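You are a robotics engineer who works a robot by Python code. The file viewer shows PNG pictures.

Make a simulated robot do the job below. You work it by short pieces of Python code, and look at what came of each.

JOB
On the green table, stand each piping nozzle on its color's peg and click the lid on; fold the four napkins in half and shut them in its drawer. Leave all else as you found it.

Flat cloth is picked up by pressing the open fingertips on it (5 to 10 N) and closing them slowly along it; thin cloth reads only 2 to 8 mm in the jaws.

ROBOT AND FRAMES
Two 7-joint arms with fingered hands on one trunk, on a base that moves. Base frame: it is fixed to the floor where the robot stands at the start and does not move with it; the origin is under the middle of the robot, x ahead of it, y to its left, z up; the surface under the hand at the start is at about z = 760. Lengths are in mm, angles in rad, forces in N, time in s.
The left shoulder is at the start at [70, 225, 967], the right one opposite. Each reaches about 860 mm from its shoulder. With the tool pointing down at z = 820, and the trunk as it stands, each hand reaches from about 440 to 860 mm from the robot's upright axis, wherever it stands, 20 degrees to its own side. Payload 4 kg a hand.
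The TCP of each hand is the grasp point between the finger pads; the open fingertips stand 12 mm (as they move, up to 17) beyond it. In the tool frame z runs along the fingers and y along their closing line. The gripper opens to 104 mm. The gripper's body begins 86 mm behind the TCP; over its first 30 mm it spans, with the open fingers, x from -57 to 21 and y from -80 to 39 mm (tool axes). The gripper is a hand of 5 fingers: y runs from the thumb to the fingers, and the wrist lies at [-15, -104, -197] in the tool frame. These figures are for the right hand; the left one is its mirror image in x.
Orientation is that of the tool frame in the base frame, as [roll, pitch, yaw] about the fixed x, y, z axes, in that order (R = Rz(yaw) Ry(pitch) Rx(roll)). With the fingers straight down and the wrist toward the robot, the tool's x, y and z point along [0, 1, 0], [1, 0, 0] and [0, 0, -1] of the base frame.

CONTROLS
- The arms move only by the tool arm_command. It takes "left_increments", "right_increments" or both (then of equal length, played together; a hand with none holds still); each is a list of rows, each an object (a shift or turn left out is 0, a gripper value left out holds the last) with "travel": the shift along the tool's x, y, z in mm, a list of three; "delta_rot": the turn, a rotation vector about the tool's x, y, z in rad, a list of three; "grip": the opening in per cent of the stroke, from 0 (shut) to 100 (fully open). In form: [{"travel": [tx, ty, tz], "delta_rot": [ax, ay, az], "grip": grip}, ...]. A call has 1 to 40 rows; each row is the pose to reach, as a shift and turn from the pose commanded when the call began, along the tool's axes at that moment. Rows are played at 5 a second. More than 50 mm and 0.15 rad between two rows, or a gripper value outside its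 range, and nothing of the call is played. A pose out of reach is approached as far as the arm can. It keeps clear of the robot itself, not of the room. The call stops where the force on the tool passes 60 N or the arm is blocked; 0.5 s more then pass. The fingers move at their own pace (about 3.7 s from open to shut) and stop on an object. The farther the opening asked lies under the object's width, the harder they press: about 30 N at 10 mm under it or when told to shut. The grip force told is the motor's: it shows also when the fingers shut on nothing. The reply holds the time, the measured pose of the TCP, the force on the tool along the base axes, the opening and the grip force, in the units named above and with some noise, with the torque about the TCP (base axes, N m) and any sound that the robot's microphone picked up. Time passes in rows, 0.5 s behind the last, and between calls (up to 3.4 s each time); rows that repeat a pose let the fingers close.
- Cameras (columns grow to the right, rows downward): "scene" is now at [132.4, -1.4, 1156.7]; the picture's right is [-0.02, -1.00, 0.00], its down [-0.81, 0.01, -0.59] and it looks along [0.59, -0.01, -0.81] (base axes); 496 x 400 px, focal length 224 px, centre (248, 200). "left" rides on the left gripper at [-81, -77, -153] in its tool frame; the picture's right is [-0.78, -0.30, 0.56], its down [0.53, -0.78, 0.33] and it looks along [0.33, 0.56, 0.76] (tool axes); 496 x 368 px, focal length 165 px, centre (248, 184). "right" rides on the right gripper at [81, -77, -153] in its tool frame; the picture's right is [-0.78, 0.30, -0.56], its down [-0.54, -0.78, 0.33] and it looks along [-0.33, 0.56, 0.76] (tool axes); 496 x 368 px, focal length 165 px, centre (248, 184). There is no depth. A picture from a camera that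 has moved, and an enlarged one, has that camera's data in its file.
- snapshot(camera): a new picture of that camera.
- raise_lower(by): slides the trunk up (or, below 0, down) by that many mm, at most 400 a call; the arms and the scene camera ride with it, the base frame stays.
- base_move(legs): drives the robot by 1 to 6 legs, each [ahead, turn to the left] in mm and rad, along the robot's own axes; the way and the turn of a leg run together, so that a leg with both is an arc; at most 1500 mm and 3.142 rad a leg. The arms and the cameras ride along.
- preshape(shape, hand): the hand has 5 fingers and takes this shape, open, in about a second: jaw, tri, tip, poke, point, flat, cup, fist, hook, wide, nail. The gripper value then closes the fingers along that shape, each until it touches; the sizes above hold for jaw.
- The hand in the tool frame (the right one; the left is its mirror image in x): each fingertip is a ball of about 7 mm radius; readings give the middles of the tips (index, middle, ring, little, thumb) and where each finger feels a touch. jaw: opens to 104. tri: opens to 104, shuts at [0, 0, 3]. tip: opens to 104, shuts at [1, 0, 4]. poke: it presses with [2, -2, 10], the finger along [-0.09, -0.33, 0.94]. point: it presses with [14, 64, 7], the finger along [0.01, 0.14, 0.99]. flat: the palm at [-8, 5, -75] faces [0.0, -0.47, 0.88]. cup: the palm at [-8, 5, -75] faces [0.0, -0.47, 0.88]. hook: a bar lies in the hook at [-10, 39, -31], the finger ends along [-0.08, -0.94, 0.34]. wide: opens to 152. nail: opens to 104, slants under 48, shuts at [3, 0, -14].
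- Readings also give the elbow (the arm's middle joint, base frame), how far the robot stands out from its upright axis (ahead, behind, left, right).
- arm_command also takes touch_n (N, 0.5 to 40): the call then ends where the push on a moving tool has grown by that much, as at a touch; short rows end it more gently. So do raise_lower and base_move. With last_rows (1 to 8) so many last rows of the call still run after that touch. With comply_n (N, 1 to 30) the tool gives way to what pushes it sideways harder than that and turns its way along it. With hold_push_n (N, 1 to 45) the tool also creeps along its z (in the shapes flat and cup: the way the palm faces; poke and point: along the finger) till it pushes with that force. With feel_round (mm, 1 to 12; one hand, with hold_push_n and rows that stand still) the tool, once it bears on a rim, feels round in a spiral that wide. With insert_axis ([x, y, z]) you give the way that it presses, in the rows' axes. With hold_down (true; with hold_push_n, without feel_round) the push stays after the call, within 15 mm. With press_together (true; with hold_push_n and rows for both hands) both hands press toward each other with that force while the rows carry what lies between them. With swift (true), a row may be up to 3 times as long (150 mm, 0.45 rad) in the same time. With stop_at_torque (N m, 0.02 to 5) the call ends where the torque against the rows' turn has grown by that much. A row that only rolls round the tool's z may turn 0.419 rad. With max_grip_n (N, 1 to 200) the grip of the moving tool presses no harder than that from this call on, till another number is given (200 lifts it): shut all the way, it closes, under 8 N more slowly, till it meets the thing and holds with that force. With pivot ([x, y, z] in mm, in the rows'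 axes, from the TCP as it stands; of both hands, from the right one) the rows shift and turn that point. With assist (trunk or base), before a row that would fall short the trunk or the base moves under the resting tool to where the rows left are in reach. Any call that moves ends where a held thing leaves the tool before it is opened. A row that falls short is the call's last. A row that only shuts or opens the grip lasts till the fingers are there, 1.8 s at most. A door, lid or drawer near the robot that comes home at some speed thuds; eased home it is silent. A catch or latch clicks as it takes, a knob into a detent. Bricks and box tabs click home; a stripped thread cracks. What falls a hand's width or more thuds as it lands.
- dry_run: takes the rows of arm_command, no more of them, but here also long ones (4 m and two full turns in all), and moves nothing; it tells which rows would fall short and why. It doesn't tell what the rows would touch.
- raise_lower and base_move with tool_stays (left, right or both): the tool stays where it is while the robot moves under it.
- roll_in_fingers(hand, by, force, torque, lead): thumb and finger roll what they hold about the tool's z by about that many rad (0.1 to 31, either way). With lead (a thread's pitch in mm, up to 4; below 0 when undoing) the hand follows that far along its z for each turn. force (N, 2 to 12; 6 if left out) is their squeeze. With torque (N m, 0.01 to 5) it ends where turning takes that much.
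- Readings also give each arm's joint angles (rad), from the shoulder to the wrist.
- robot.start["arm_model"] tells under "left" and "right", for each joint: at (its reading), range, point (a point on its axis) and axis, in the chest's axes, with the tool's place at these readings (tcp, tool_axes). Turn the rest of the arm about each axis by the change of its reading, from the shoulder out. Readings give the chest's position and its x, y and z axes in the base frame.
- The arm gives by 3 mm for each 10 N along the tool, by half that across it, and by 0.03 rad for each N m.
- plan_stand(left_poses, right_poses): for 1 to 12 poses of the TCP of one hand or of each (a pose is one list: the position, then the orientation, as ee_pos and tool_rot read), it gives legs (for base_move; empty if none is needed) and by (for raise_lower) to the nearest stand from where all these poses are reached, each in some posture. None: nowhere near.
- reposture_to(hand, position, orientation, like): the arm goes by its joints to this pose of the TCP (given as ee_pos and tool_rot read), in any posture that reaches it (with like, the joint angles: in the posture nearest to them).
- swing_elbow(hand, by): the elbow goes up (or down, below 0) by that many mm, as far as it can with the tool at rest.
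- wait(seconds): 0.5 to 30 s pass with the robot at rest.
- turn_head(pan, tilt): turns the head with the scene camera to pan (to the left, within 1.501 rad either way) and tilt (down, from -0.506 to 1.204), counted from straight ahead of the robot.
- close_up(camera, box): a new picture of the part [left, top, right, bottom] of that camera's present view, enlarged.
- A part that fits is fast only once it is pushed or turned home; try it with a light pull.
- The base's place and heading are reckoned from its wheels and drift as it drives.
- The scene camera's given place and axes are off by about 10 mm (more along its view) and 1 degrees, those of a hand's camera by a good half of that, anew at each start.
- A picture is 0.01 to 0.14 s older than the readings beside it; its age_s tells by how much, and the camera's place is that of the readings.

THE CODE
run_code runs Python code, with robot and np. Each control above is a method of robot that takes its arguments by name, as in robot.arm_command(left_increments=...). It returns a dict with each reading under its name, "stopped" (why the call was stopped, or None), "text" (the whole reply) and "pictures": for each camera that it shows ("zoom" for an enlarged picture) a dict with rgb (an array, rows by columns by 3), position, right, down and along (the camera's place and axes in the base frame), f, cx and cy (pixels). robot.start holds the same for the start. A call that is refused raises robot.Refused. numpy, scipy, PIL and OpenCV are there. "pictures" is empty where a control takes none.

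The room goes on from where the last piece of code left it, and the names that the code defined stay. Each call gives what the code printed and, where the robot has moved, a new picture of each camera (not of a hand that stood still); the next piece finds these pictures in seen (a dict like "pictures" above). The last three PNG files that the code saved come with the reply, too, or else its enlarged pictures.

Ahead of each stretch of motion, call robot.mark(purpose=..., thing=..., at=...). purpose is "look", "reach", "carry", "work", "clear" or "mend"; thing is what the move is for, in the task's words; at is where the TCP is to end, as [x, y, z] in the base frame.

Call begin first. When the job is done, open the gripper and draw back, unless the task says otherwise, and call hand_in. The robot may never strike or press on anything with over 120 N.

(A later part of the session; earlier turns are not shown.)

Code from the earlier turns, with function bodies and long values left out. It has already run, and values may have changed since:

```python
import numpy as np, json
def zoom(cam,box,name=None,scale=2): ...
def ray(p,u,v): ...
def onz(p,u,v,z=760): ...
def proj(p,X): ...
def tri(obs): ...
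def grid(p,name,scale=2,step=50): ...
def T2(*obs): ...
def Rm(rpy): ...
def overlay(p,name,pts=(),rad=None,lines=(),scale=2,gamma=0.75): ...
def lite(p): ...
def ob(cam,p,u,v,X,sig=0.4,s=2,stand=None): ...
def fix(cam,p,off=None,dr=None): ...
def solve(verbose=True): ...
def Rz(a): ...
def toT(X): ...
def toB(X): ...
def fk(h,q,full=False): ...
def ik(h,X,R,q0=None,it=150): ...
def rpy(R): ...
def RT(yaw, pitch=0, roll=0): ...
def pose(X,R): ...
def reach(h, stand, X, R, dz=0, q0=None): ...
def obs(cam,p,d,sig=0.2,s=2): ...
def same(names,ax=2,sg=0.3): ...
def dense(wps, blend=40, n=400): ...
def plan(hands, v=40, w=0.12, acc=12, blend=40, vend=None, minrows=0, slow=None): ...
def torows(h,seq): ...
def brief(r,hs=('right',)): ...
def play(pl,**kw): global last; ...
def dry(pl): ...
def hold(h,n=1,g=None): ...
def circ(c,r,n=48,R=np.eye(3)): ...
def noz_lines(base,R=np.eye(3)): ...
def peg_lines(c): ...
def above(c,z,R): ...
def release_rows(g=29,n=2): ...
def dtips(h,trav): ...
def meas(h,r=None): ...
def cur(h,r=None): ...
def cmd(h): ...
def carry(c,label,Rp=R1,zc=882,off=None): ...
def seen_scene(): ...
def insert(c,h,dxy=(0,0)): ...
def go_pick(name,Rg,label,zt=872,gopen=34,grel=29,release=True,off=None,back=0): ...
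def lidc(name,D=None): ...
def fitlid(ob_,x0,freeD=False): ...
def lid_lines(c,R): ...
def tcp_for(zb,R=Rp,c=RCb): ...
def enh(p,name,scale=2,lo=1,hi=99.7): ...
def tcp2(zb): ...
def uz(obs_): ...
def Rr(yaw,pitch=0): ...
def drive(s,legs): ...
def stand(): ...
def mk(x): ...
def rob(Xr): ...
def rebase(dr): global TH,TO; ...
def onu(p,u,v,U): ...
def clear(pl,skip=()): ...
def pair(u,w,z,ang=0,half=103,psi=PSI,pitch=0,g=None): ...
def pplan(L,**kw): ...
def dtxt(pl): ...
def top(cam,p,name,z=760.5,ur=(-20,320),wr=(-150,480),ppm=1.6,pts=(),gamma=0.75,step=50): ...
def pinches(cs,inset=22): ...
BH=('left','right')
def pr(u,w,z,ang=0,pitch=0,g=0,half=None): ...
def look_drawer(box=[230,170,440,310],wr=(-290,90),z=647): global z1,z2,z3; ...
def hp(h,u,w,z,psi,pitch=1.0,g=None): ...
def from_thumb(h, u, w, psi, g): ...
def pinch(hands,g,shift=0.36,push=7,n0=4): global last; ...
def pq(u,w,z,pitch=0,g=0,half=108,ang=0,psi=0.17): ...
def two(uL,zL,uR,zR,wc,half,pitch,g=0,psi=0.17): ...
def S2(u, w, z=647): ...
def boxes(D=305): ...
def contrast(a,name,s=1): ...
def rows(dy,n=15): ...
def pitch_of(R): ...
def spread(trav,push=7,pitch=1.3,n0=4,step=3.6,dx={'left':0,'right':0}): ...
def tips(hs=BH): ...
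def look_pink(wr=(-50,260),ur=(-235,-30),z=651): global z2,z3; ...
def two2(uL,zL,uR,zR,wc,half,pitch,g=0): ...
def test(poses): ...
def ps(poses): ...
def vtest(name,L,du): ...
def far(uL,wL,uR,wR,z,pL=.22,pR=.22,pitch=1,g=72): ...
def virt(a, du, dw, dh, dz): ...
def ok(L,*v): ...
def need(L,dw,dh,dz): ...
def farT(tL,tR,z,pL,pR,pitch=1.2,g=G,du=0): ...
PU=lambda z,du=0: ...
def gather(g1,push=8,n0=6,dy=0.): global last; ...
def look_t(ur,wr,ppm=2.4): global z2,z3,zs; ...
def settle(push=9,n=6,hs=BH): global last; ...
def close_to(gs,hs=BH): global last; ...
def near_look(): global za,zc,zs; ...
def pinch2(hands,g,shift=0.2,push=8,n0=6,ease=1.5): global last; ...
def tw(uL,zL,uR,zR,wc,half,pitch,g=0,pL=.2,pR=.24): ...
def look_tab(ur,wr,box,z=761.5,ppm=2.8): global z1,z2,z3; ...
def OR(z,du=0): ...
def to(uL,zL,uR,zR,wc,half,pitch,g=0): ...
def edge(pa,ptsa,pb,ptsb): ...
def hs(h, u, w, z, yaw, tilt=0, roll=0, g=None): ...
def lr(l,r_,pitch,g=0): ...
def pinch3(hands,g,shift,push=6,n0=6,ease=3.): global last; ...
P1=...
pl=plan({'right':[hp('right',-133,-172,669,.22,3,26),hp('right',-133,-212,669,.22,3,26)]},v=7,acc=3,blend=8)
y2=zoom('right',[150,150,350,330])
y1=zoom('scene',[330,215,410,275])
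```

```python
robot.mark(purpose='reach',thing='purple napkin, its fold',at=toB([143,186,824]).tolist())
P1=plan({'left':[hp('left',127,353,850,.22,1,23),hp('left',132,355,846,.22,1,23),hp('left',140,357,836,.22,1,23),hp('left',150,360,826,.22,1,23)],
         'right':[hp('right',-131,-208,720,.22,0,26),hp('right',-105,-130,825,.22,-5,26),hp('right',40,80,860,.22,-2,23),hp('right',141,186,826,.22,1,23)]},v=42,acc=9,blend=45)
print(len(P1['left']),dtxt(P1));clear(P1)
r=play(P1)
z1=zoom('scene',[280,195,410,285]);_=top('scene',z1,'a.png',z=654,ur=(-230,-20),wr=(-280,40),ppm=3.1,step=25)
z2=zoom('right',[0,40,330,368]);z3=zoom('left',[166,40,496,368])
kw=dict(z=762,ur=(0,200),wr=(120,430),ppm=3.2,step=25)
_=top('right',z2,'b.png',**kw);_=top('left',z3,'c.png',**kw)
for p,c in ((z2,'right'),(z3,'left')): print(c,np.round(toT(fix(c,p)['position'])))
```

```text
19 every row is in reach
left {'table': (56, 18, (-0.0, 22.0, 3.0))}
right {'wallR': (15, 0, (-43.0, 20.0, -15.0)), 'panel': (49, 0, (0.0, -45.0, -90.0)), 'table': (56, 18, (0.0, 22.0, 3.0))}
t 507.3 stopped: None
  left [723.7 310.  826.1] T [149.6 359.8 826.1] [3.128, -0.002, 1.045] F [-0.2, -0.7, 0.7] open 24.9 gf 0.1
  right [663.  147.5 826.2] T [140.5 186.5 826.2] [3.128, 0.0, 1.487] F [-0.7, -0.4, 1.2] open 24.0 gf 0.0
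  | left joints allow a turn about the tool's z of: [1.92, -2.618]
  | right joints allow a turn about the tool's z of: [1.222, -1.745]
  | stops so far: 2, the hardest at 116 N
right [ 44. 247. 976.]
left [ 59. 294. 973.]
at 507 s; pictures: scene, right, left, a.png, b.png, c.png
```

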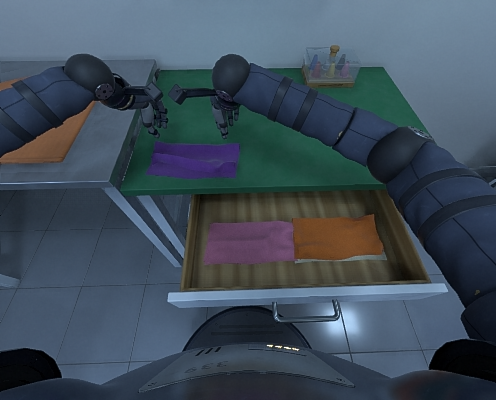

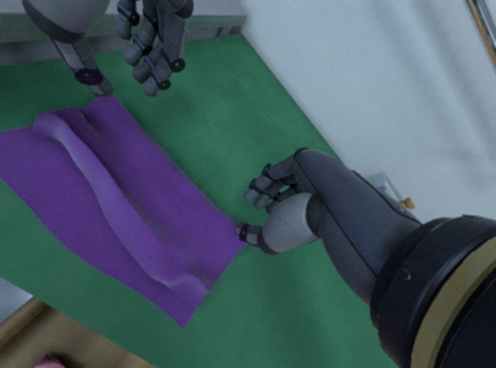

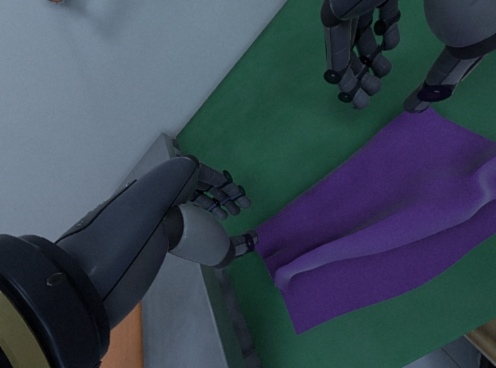

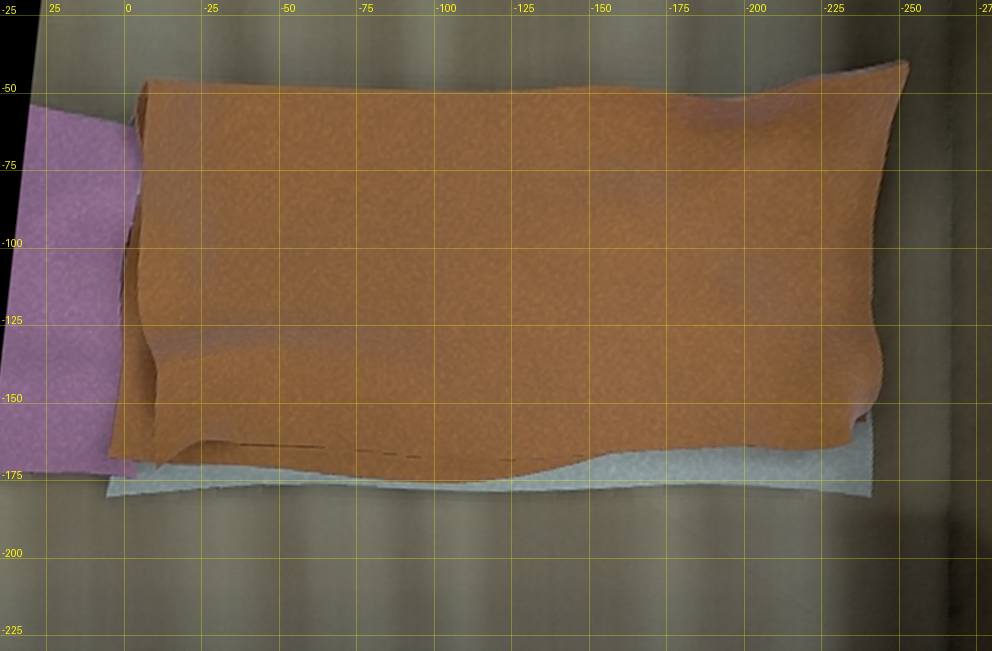

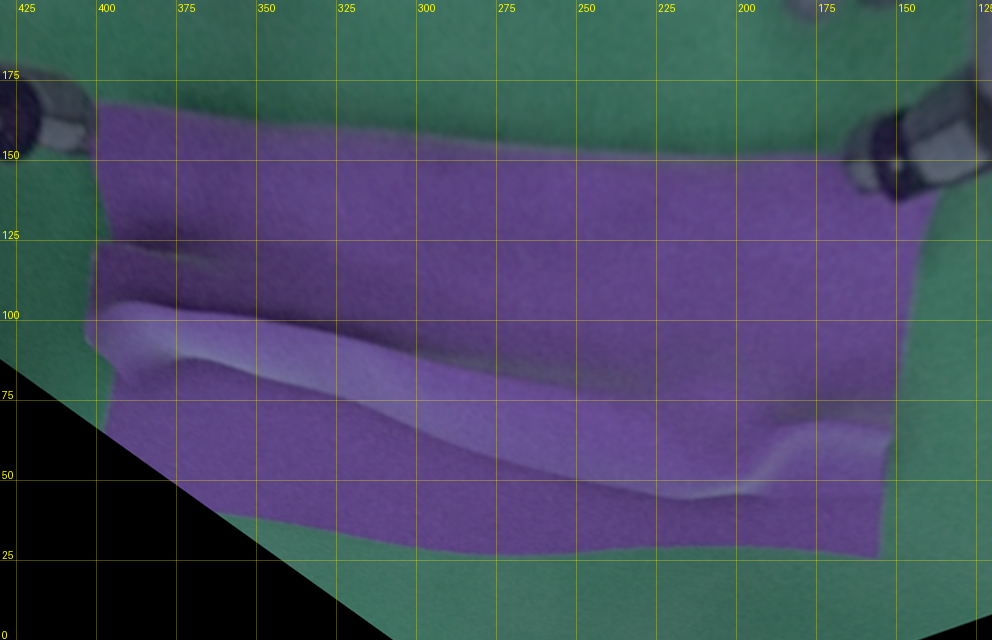

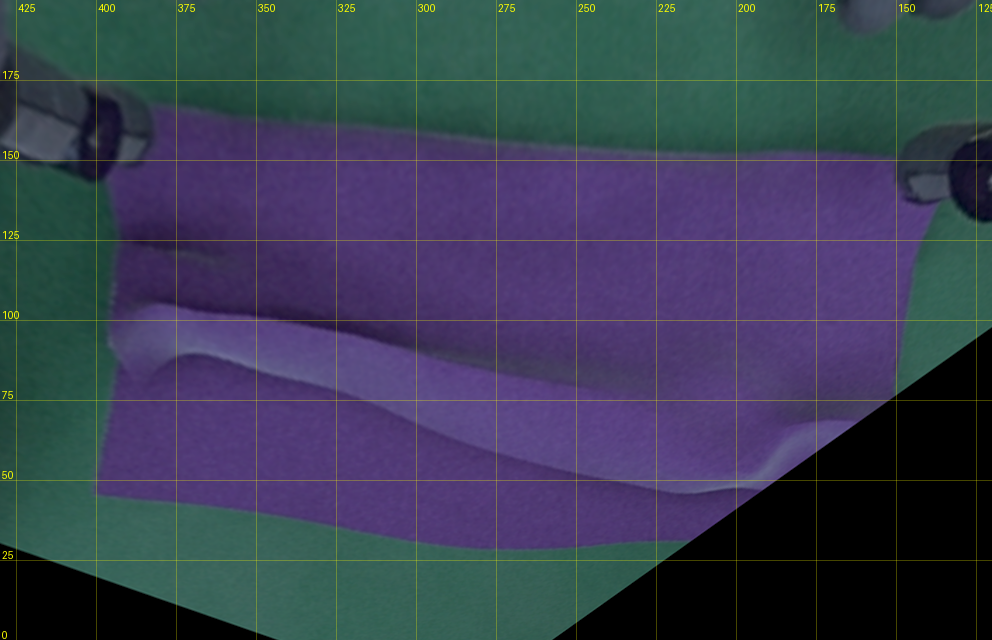

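```python
robot.mark(purpose='reach',thing='purple napkin, its fold',at=toB([141,180,773]).tolist())
pl=pplan([lr((152.5,355,777),(141.5,180,777),1,23)],v=14,acc=6);clear(pl);r=play(pl);tips()
z2=zoom('right',[60,60,330,300]);z3=zoom('left',[166,60,436,300]);enh(z2,'b.png');enh(z3,'c.png')
```

```text
left {'table': (7, 5, (-0.0, 22.0, 3.0))}
right {'table': (7, 5, (0.0, 22.0, 3.0))}
t 508.7 stopped: None
  left [724.7 304.5 776.8] T [152.2 354.8 776.8] [3.128, -0.002, 1.044] F [-0.1, -1.2, 0.5] open 24.9 gf 0.2
  right [661.9 140.9 776.8] T [141.5 179.9 776.8] [3.128, 0.0, 1.487] F [0.8, 0.6, 2.0] open 24.0 gf 0.0
  | left joints allow a turn about the tool's z of: [1.92, -2.618]
  | right joints allow a turn about the tool's z of: [1.222, -1.571]
  | stops so far: 2, the hardest at 116 N
left [[169.0, 345.0, 773.0], [173.0, 361.0, 773.0], [178.0, 377.0, 778.0], [183.0, 392.0, 790.0], [133.0, 359.0, 774.0]]
right [[159.0, 190.0, 773.0], [163.0, 174.0, 774.0], [166.0, 158.0, 777.0], [172.0, 142.0, 789.0], [121.0, 176.0, 774.0]]
at 509 s; pictures: scene, right, left, b.png, c.png
```

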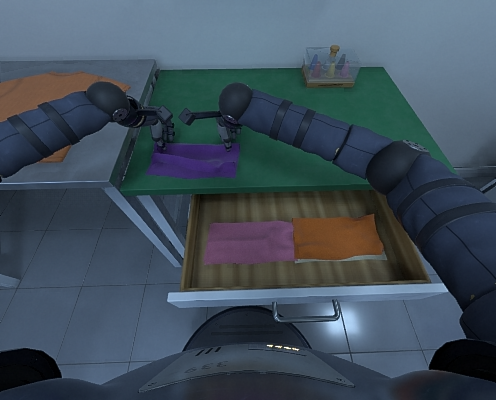

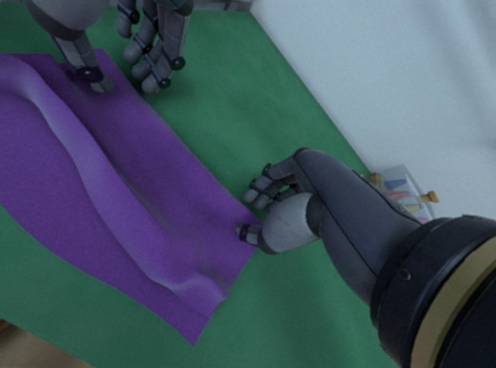

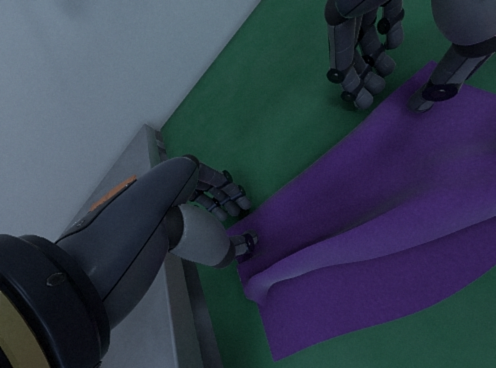

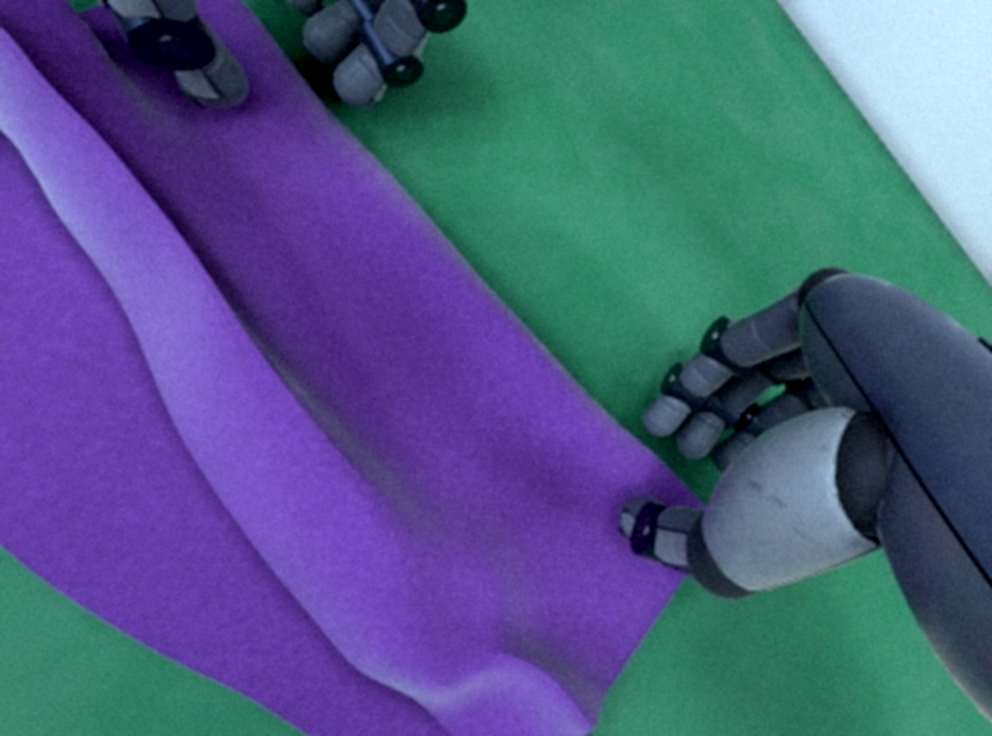

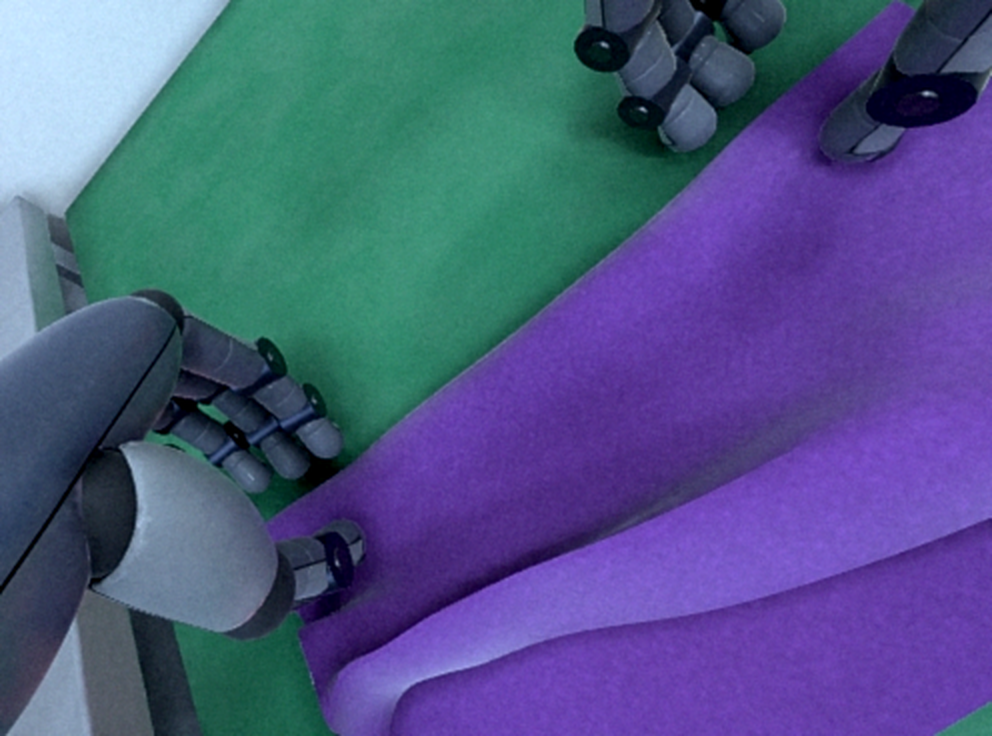

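```python
r=pinch3(BH,23,{'left':0.22,'right':0.22})
z2=zoom('right',[60,60,330,300]);z3=zoom('left',[166,60,436,300]);enh(z2,'b.png');enh(z3,'c.png')
```

```text
t 511.2 stopped: None
  left [720.5 306.1 773.6] T [147.8 355.1 773.6] [3.121, -0.002, 1.044] F [0.7, -3.3, 3.7] open 0.0 gf 20.3
  right [656.5 142.2 774.1] T [135.9 179.5 774.1] [3.124, -0.002, 1.487] F [2.1, 1.2, 5.0] open 0.0 gf 0.8
  | left joints allow a turn about the tool's z of: [1.92, -2.618]
  | right joints allow a turn about the tool's z of: [1.222, -1.745]
  | stops so far: 2, the hardest at 116 N
left [[147.0, 350.0, 770.0], [154.0, 365.0, 769.0], [154.0, 382.0, 773.0], [161.0, 396.0, 785.0], [133.0, 359.0, 770.0]]
right [[143.0, 188.0, 768.0], [144.0, 170.0, 769.0], [144.0, 153.0, 773.0], [148.0, 138.0, 785.0], [129.0, 178.0, 770.0]]
at 512 s; pictures: scene, right, left, b.png, c.png
```

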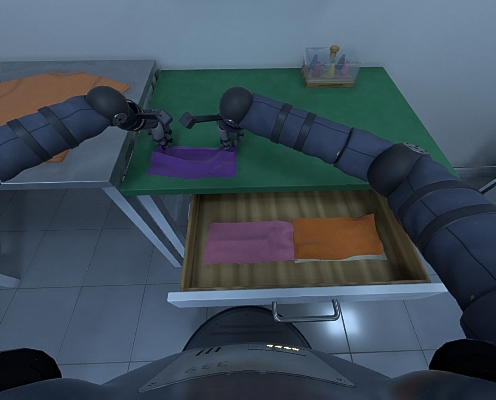

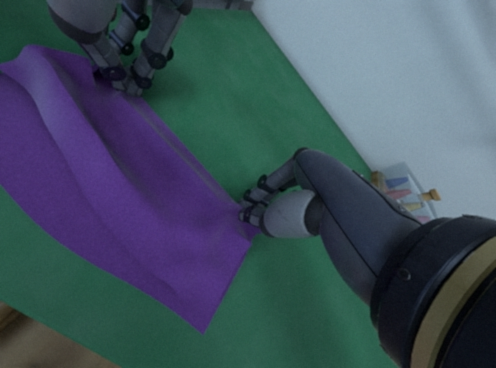

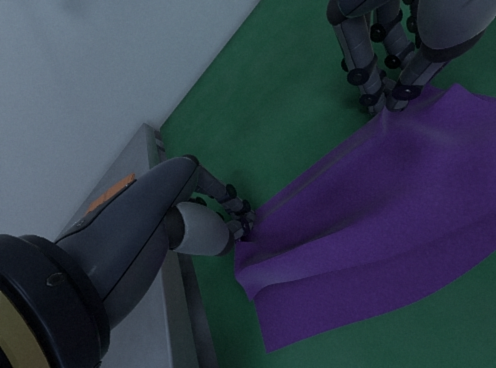

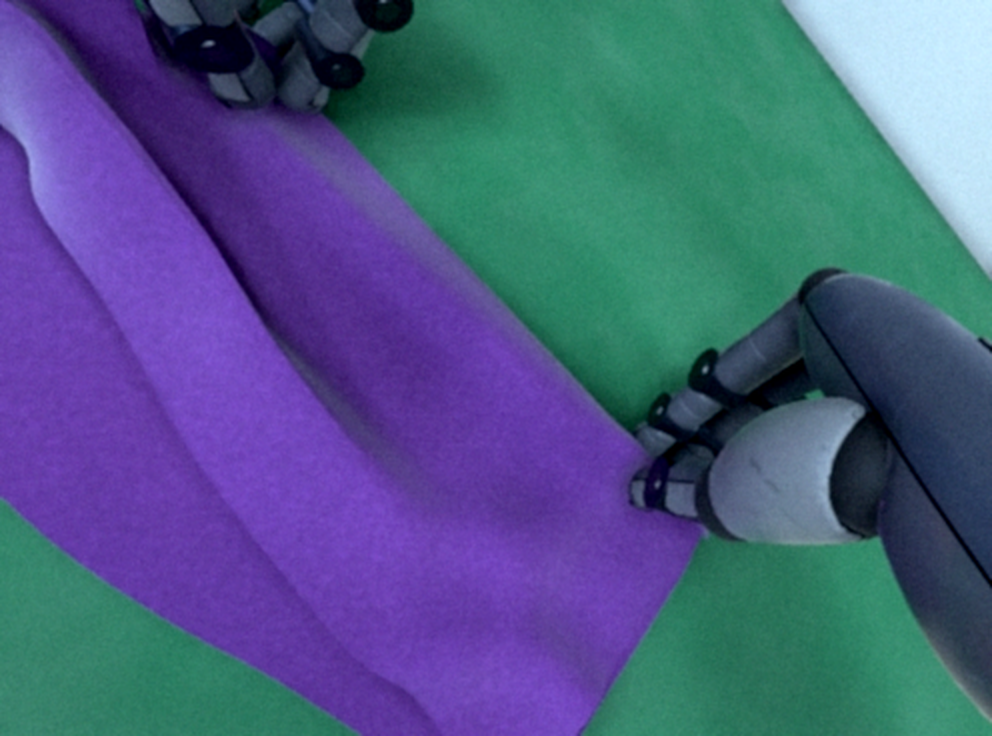

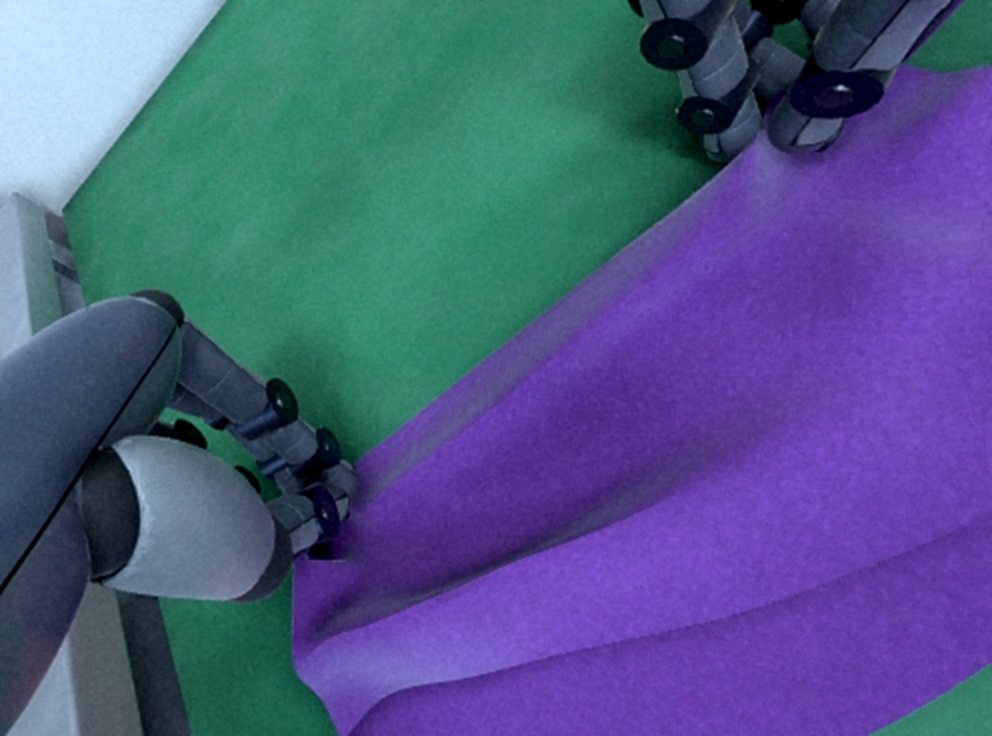

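```python
robot.mark(purpose='carry',thing='purple napkin',at=toB([60,150,915]).tolist())
pl=pplan([lr((146,355,794),(134,180,794),0)],v=7,acc=3);r=play(pl);print(r['left_fingertips'],r['right_fingertips'])
z2=zoom('right',[60,30,200,150]);z3=zoom('left',[320,40,470,170]);enh(z2,'b.png');enh(z3,'c.png');z1=zoom('scene',[135,115,255,190]);enh(z1,'a.png')
```

```text
t 513.4 stopped: None
  left [717.7 308.5 794.4] T [144.4 356.5 794.4] [3.14, 0.0, 1.045] F [-0.2, -2.6, -0.6] open 0.0 gf 30.1
  right [654.8 141.2 794.1] T [134.6 178.1 794.1] [-3.138, 0.002, 1.489] F [1.3, 2.4, -1.6] open 0.0 gf 30.1
  | left joints allow a turn about the tool's z of: [1.92, -2.618]
  | right joints allow a turn about the tool's z of: [1.396, -1.745]
  | stops so far: 2, the hardest at 116 N
[[-7.0, 1.2, 4.0], [13.2, 2.0, 4.0], [27.4, -0.1, 1.1], [42.1, 1.7, -12.3], [1.4, -1.7, -0.1]] [[8.4, 6.7, 4.7], [-5.8, 4.9, 5.5], [-26.6, 0.3, 0.8], [-43.5, 1.2, -11.5], [2.8, -3.2, 3.1]]
at 515 s; pictures: scene, right, left, b.png, c.png, a.png
```

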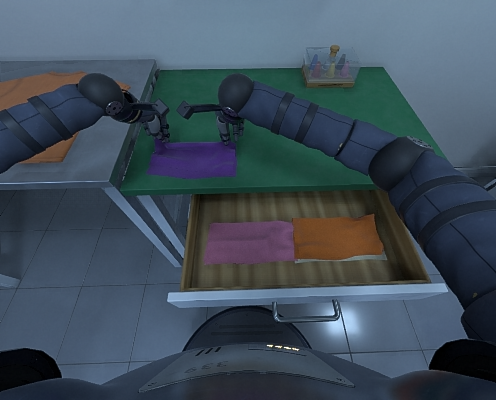

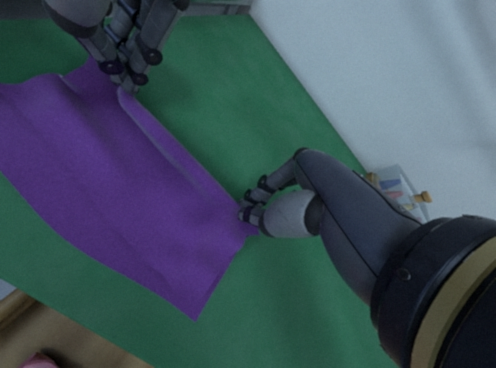

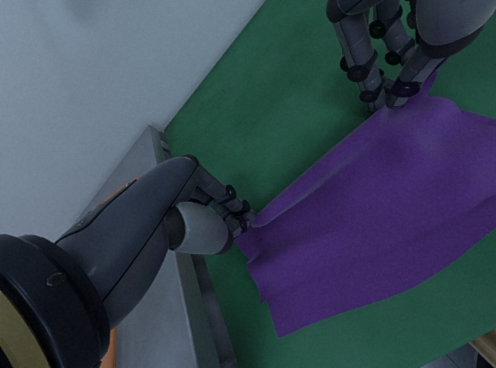

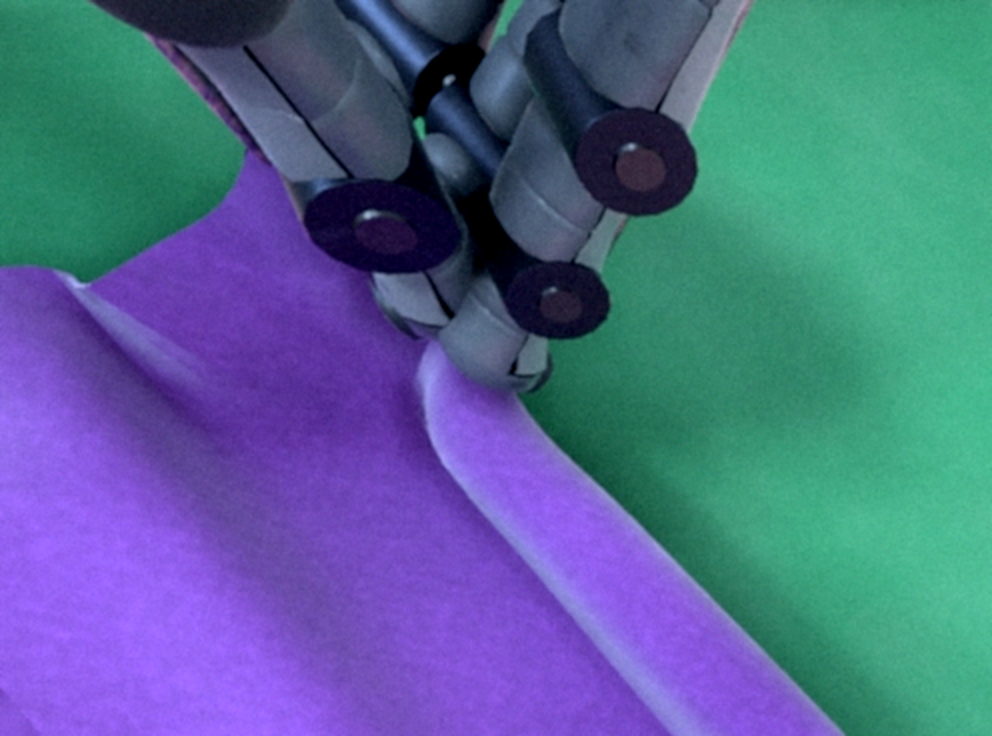

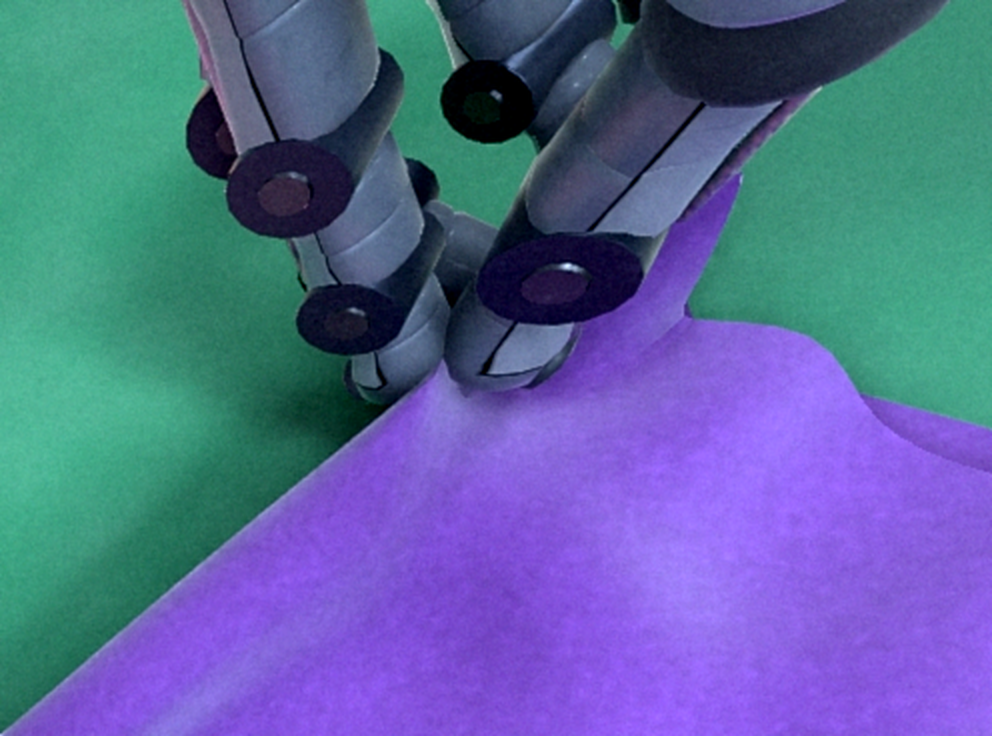

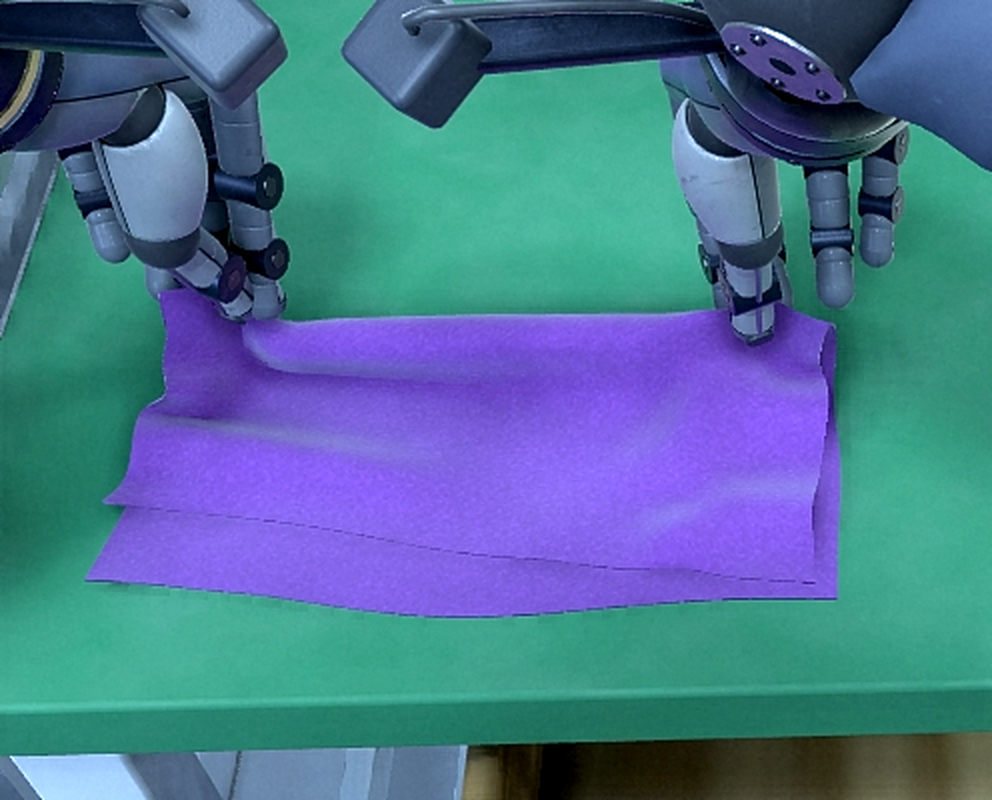

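```python
robot.mark(purpose='carry',thing='purple napkin',at=toB([-160,34,810]).tolist())
pl=pplan([lr((116,350,868),(108,175,868),-5),lr((55,305,915),(52,130,915),-10),lr((-50,245,908),(-50,70,908),-14),lr((-138,213,865),(-138,38,865),-17),lr((-160,209,810),(-160,34,810),-18)],v=24,acc=4,blend=40)
print(len(pl['left']),dtxt(pl));clear(pl)
```

```text
24 every row is in reach
left {'table': (28, 0, (-0.0, 22.0, 3.0))}
right {'table': (29, 0, (0.0, 22.0, 3.0))}
at 517 s; pictures: scene
```

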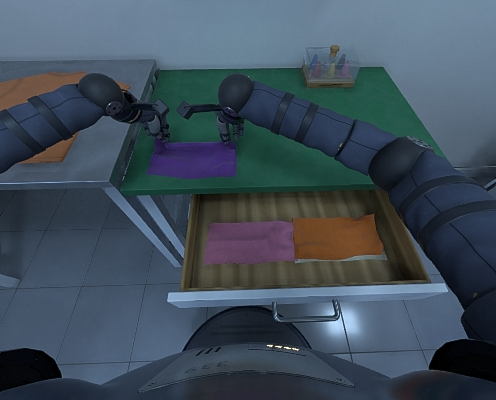

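```python
pl=pplan([lr((116,350,868),(108,175,868),-5),lr((55,300,915),(52,125,915),-10),lr((-20,250,912),(-20,75,912),-13)],v=24,acc=4,blend=40);r=play(pl)
z1=zoom('scene',[150,110,310,240]);z2=zoom('right',[0,40,330,368]);z3=zoom('left',[166,40,496,368]);enh(z1,'a.png');enh(z2,'b.png');enh(z3,'c.png')
```

```text
t 524.4 stopped: None
  left [528.7 256.3 911.3] T [-20.2 250.  911.3] [-2.918, 0.0, 1.046] F [0.4, -0.6, -0.3] open 0.0 gf 29.6
  right [476.   89.3 911.6] T [-20.3  74.9 911.6] [-2.916, 0.003, 1.483] F [1.2, 2.4, 0.3] open 0.0 gf 30.1
  | left joints allow a turn about the tool's z of: [3.665, -2.443]
  | right joints allow a turn about the tool's z of: [2.443, -3.491]
  | stops so far: 2, the hardest at 116 N
at 525 s; pictures: scene, right, left, a.png, b.png, c.png
```

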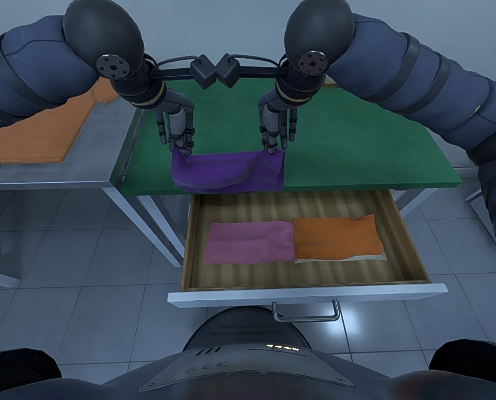

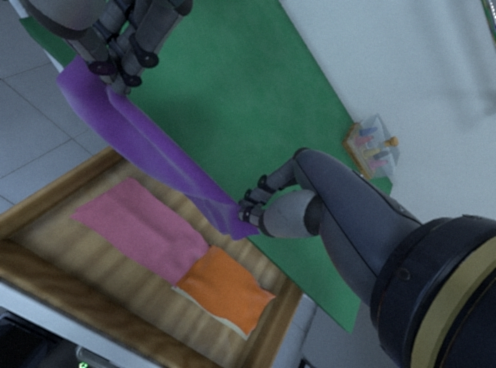

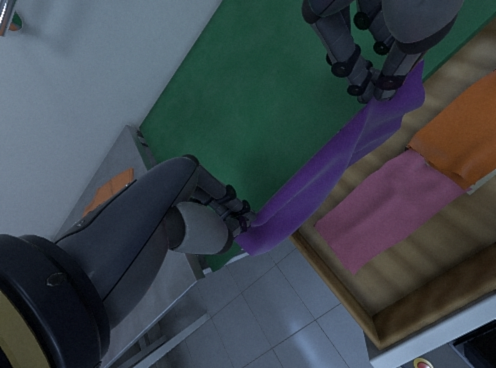

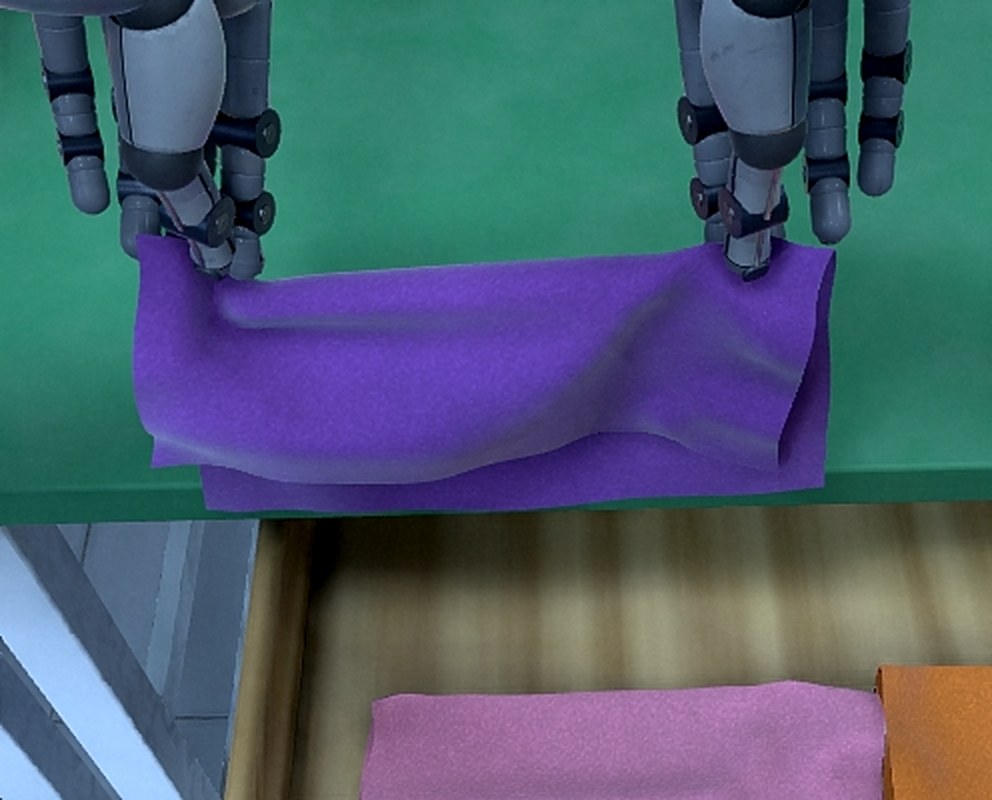

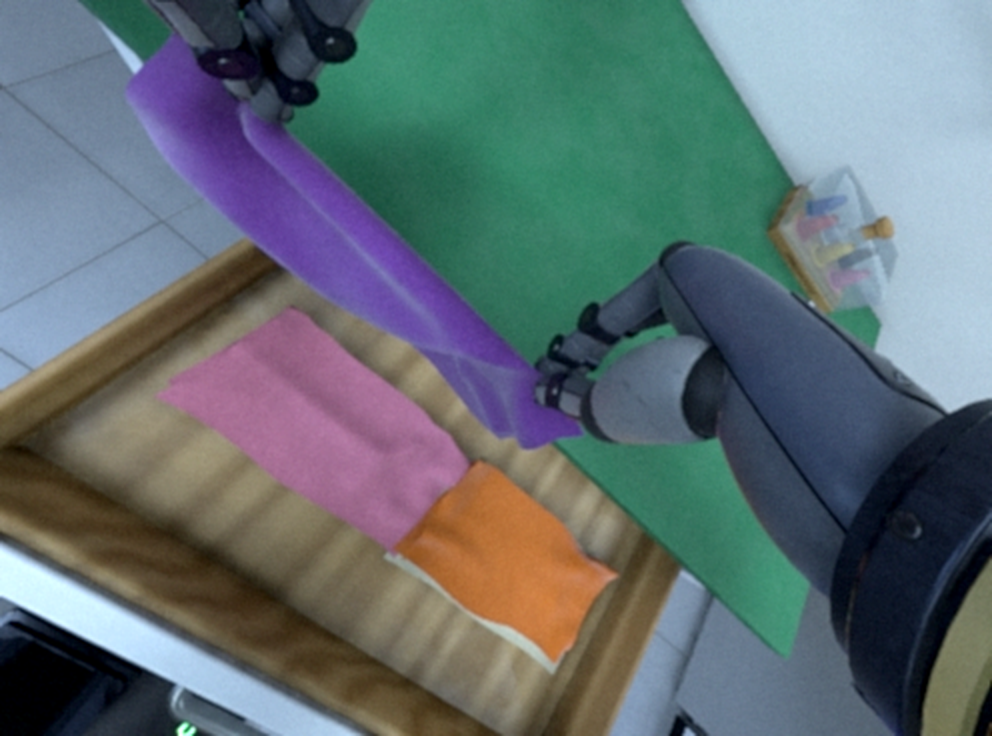

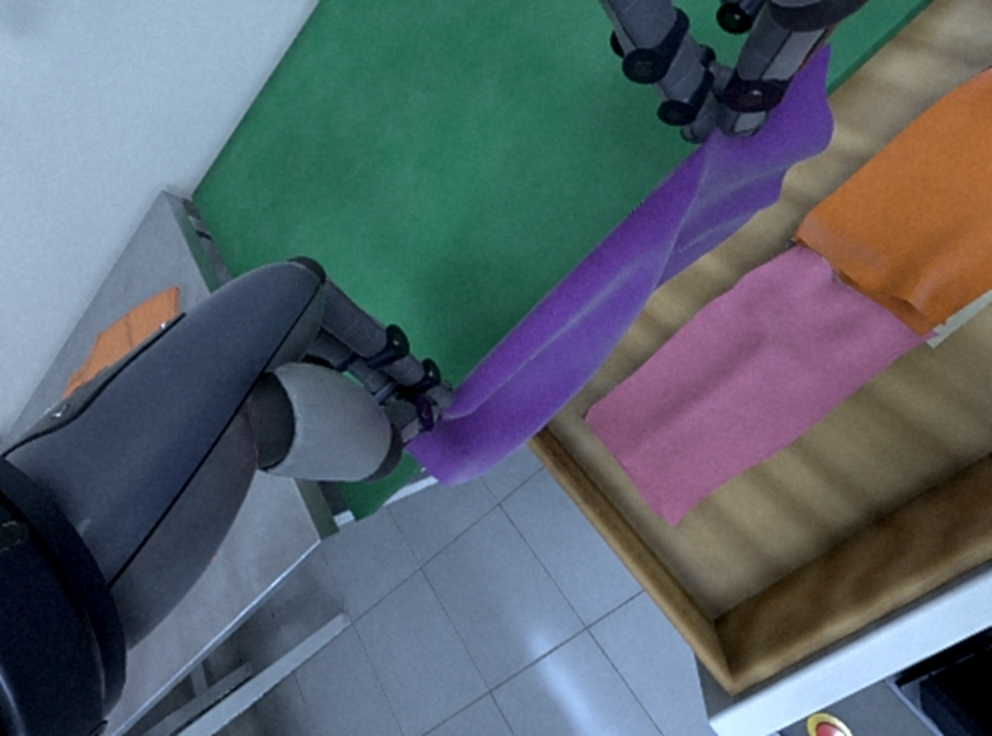

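```python
y1=zoom('scene',[162,145,232,202]);enh(y1,'a.png');y1b=zoom('scene',[225,145,295,202]);enh(y1b,'b.png')
g1,g2,g3=fix('scene',z1),fix('right',z2),fix('left',z3)
print('bulge');edge(g3,[(443,485),(480,475),(540,430),(600,365),(645,305)],g1,[(140,400),(150,432),(200,448),(270,462),(360,468),(450,460),(520,435),(590,410)])
for n,o in {'topR':[(g1,778,472),(g2,500,437),(g3,777,205)]}.items():
    X,e=T2(*o);print(n,np.round(toT(X)),e)
```

```text
bulge
(443, 485) [-47.7 287.3 870.3] [2.8, 2.8]
(480, 475) [-54.4 275.4 853.6] [0.0, 0.0]
(540, 430) [-56.  232.5 839.9] [0.0, 0.0]
(600, 365) [-49.7 180.9 832.4] [0.1, 0.1]
(645, 305) [-42.9 141.1 844.6] [0.1, 0.1]
topR [-46.  54. 819.] [5.8, 5.6, 0.5]
at 525 s; pictures: a.png, b.png
```

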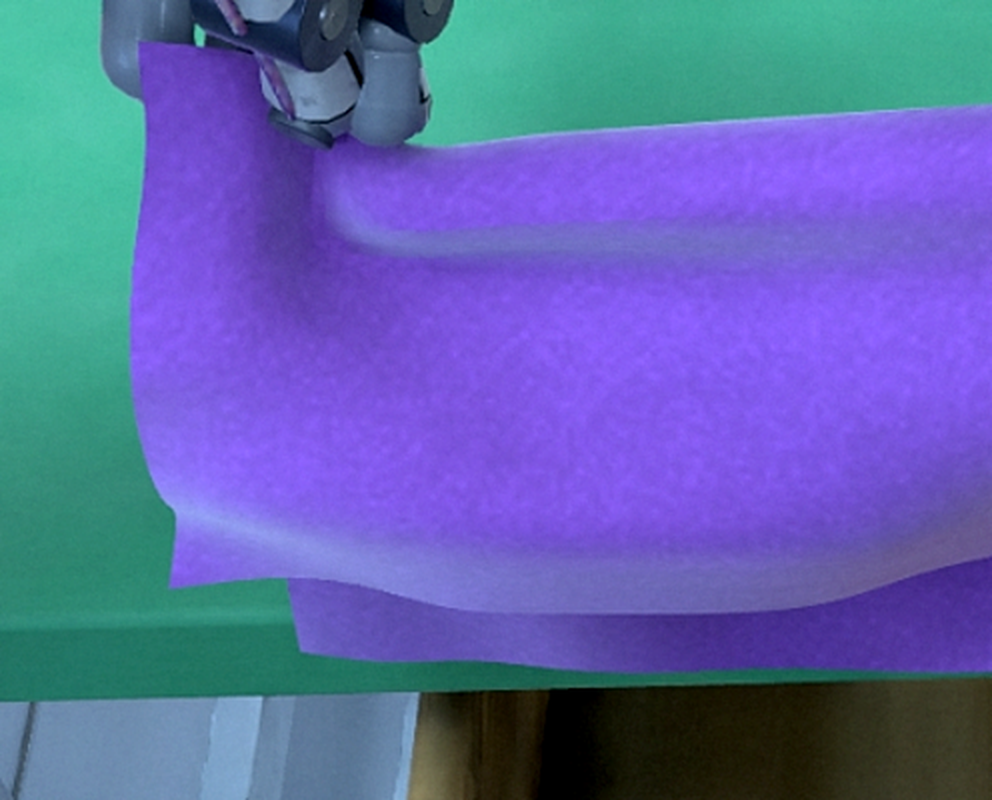

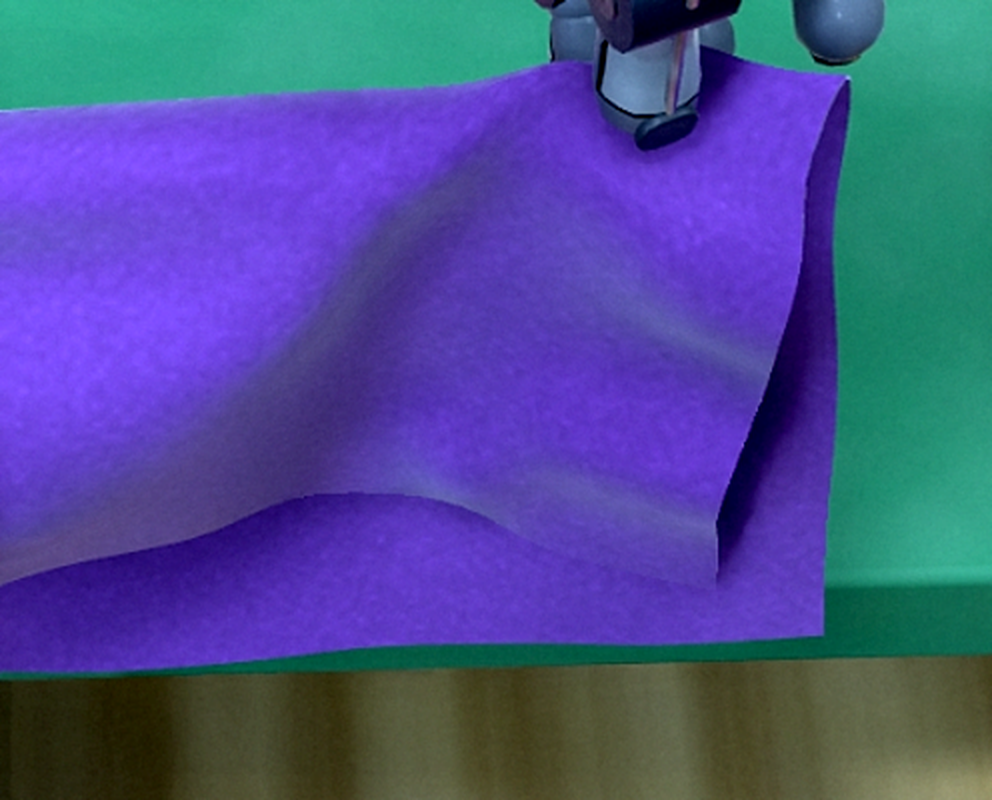

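```python
robot.mark(purpose='carry',thing='purple napkin',at=toB([-72,37,686]).tolist())
pl=pplan([lr((-125,218,880),(-125,43,880),-16),lr((-162,212,822),(-162,37,822),-18),lr((-163,212,782),(-163,37,782),-16),lr((-122,212,743),(-122,37,743),-8),lr((-86,212,705),(-86,37,705),-2),lr((-72,212,686),(-72,37,686),-1)],v=22,acc=4,blend=22,slow={2:13,3:15,4:15,5:12})
print(len(pl['left']),dtxt(pl));clear(pl)
r=play(pl)
z1=zoom('scene',[180,190,320,285]);z2=zoom('right',[0,0,400,368]);z3=zoom('left',[96,0,496,368])
kw=dict(z=656,ur=(-230,-20),wr=(-30,290),ppm=3.1,step=25)
_=top('scene',z1,'a.png',**kw);enh(z2,'b.png');enh(z3,'c.png')
```

```text
25 every row is in reach
left {'wallL': (14, 22, (43.0, 20.0, -15.0)), 'table': (12, 24, (13.0, 44.0, -50.0))}
right {'table': (12, 24, (-13.0, 44.0, -50.0))}
t 530.8 stopped: None
  left [467.4 236.  686.2] T [-72.6 212.2 686.2] [-3.122, -0.005, 1.042] F [-0.2, -1.1, 0.9] open 0.0 gf 30.2
  right [415.7  67.8 685.6] T [-71.4  36.3 685.6] [-3.122, 0.005, 1.489] F [-0.2, 2.0, 1.4] open 0.0 gf 30.2
  | left joints allow a turn about the tool's z of: [1.047, -1.571]
  | right joints allow a turn about the tool's z of: [1.571, -1.047]
  | stops so far: 2, the hardest at 116 N
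at 532 s; pictures: scene, right, left, a.png, b.png, c.png
```

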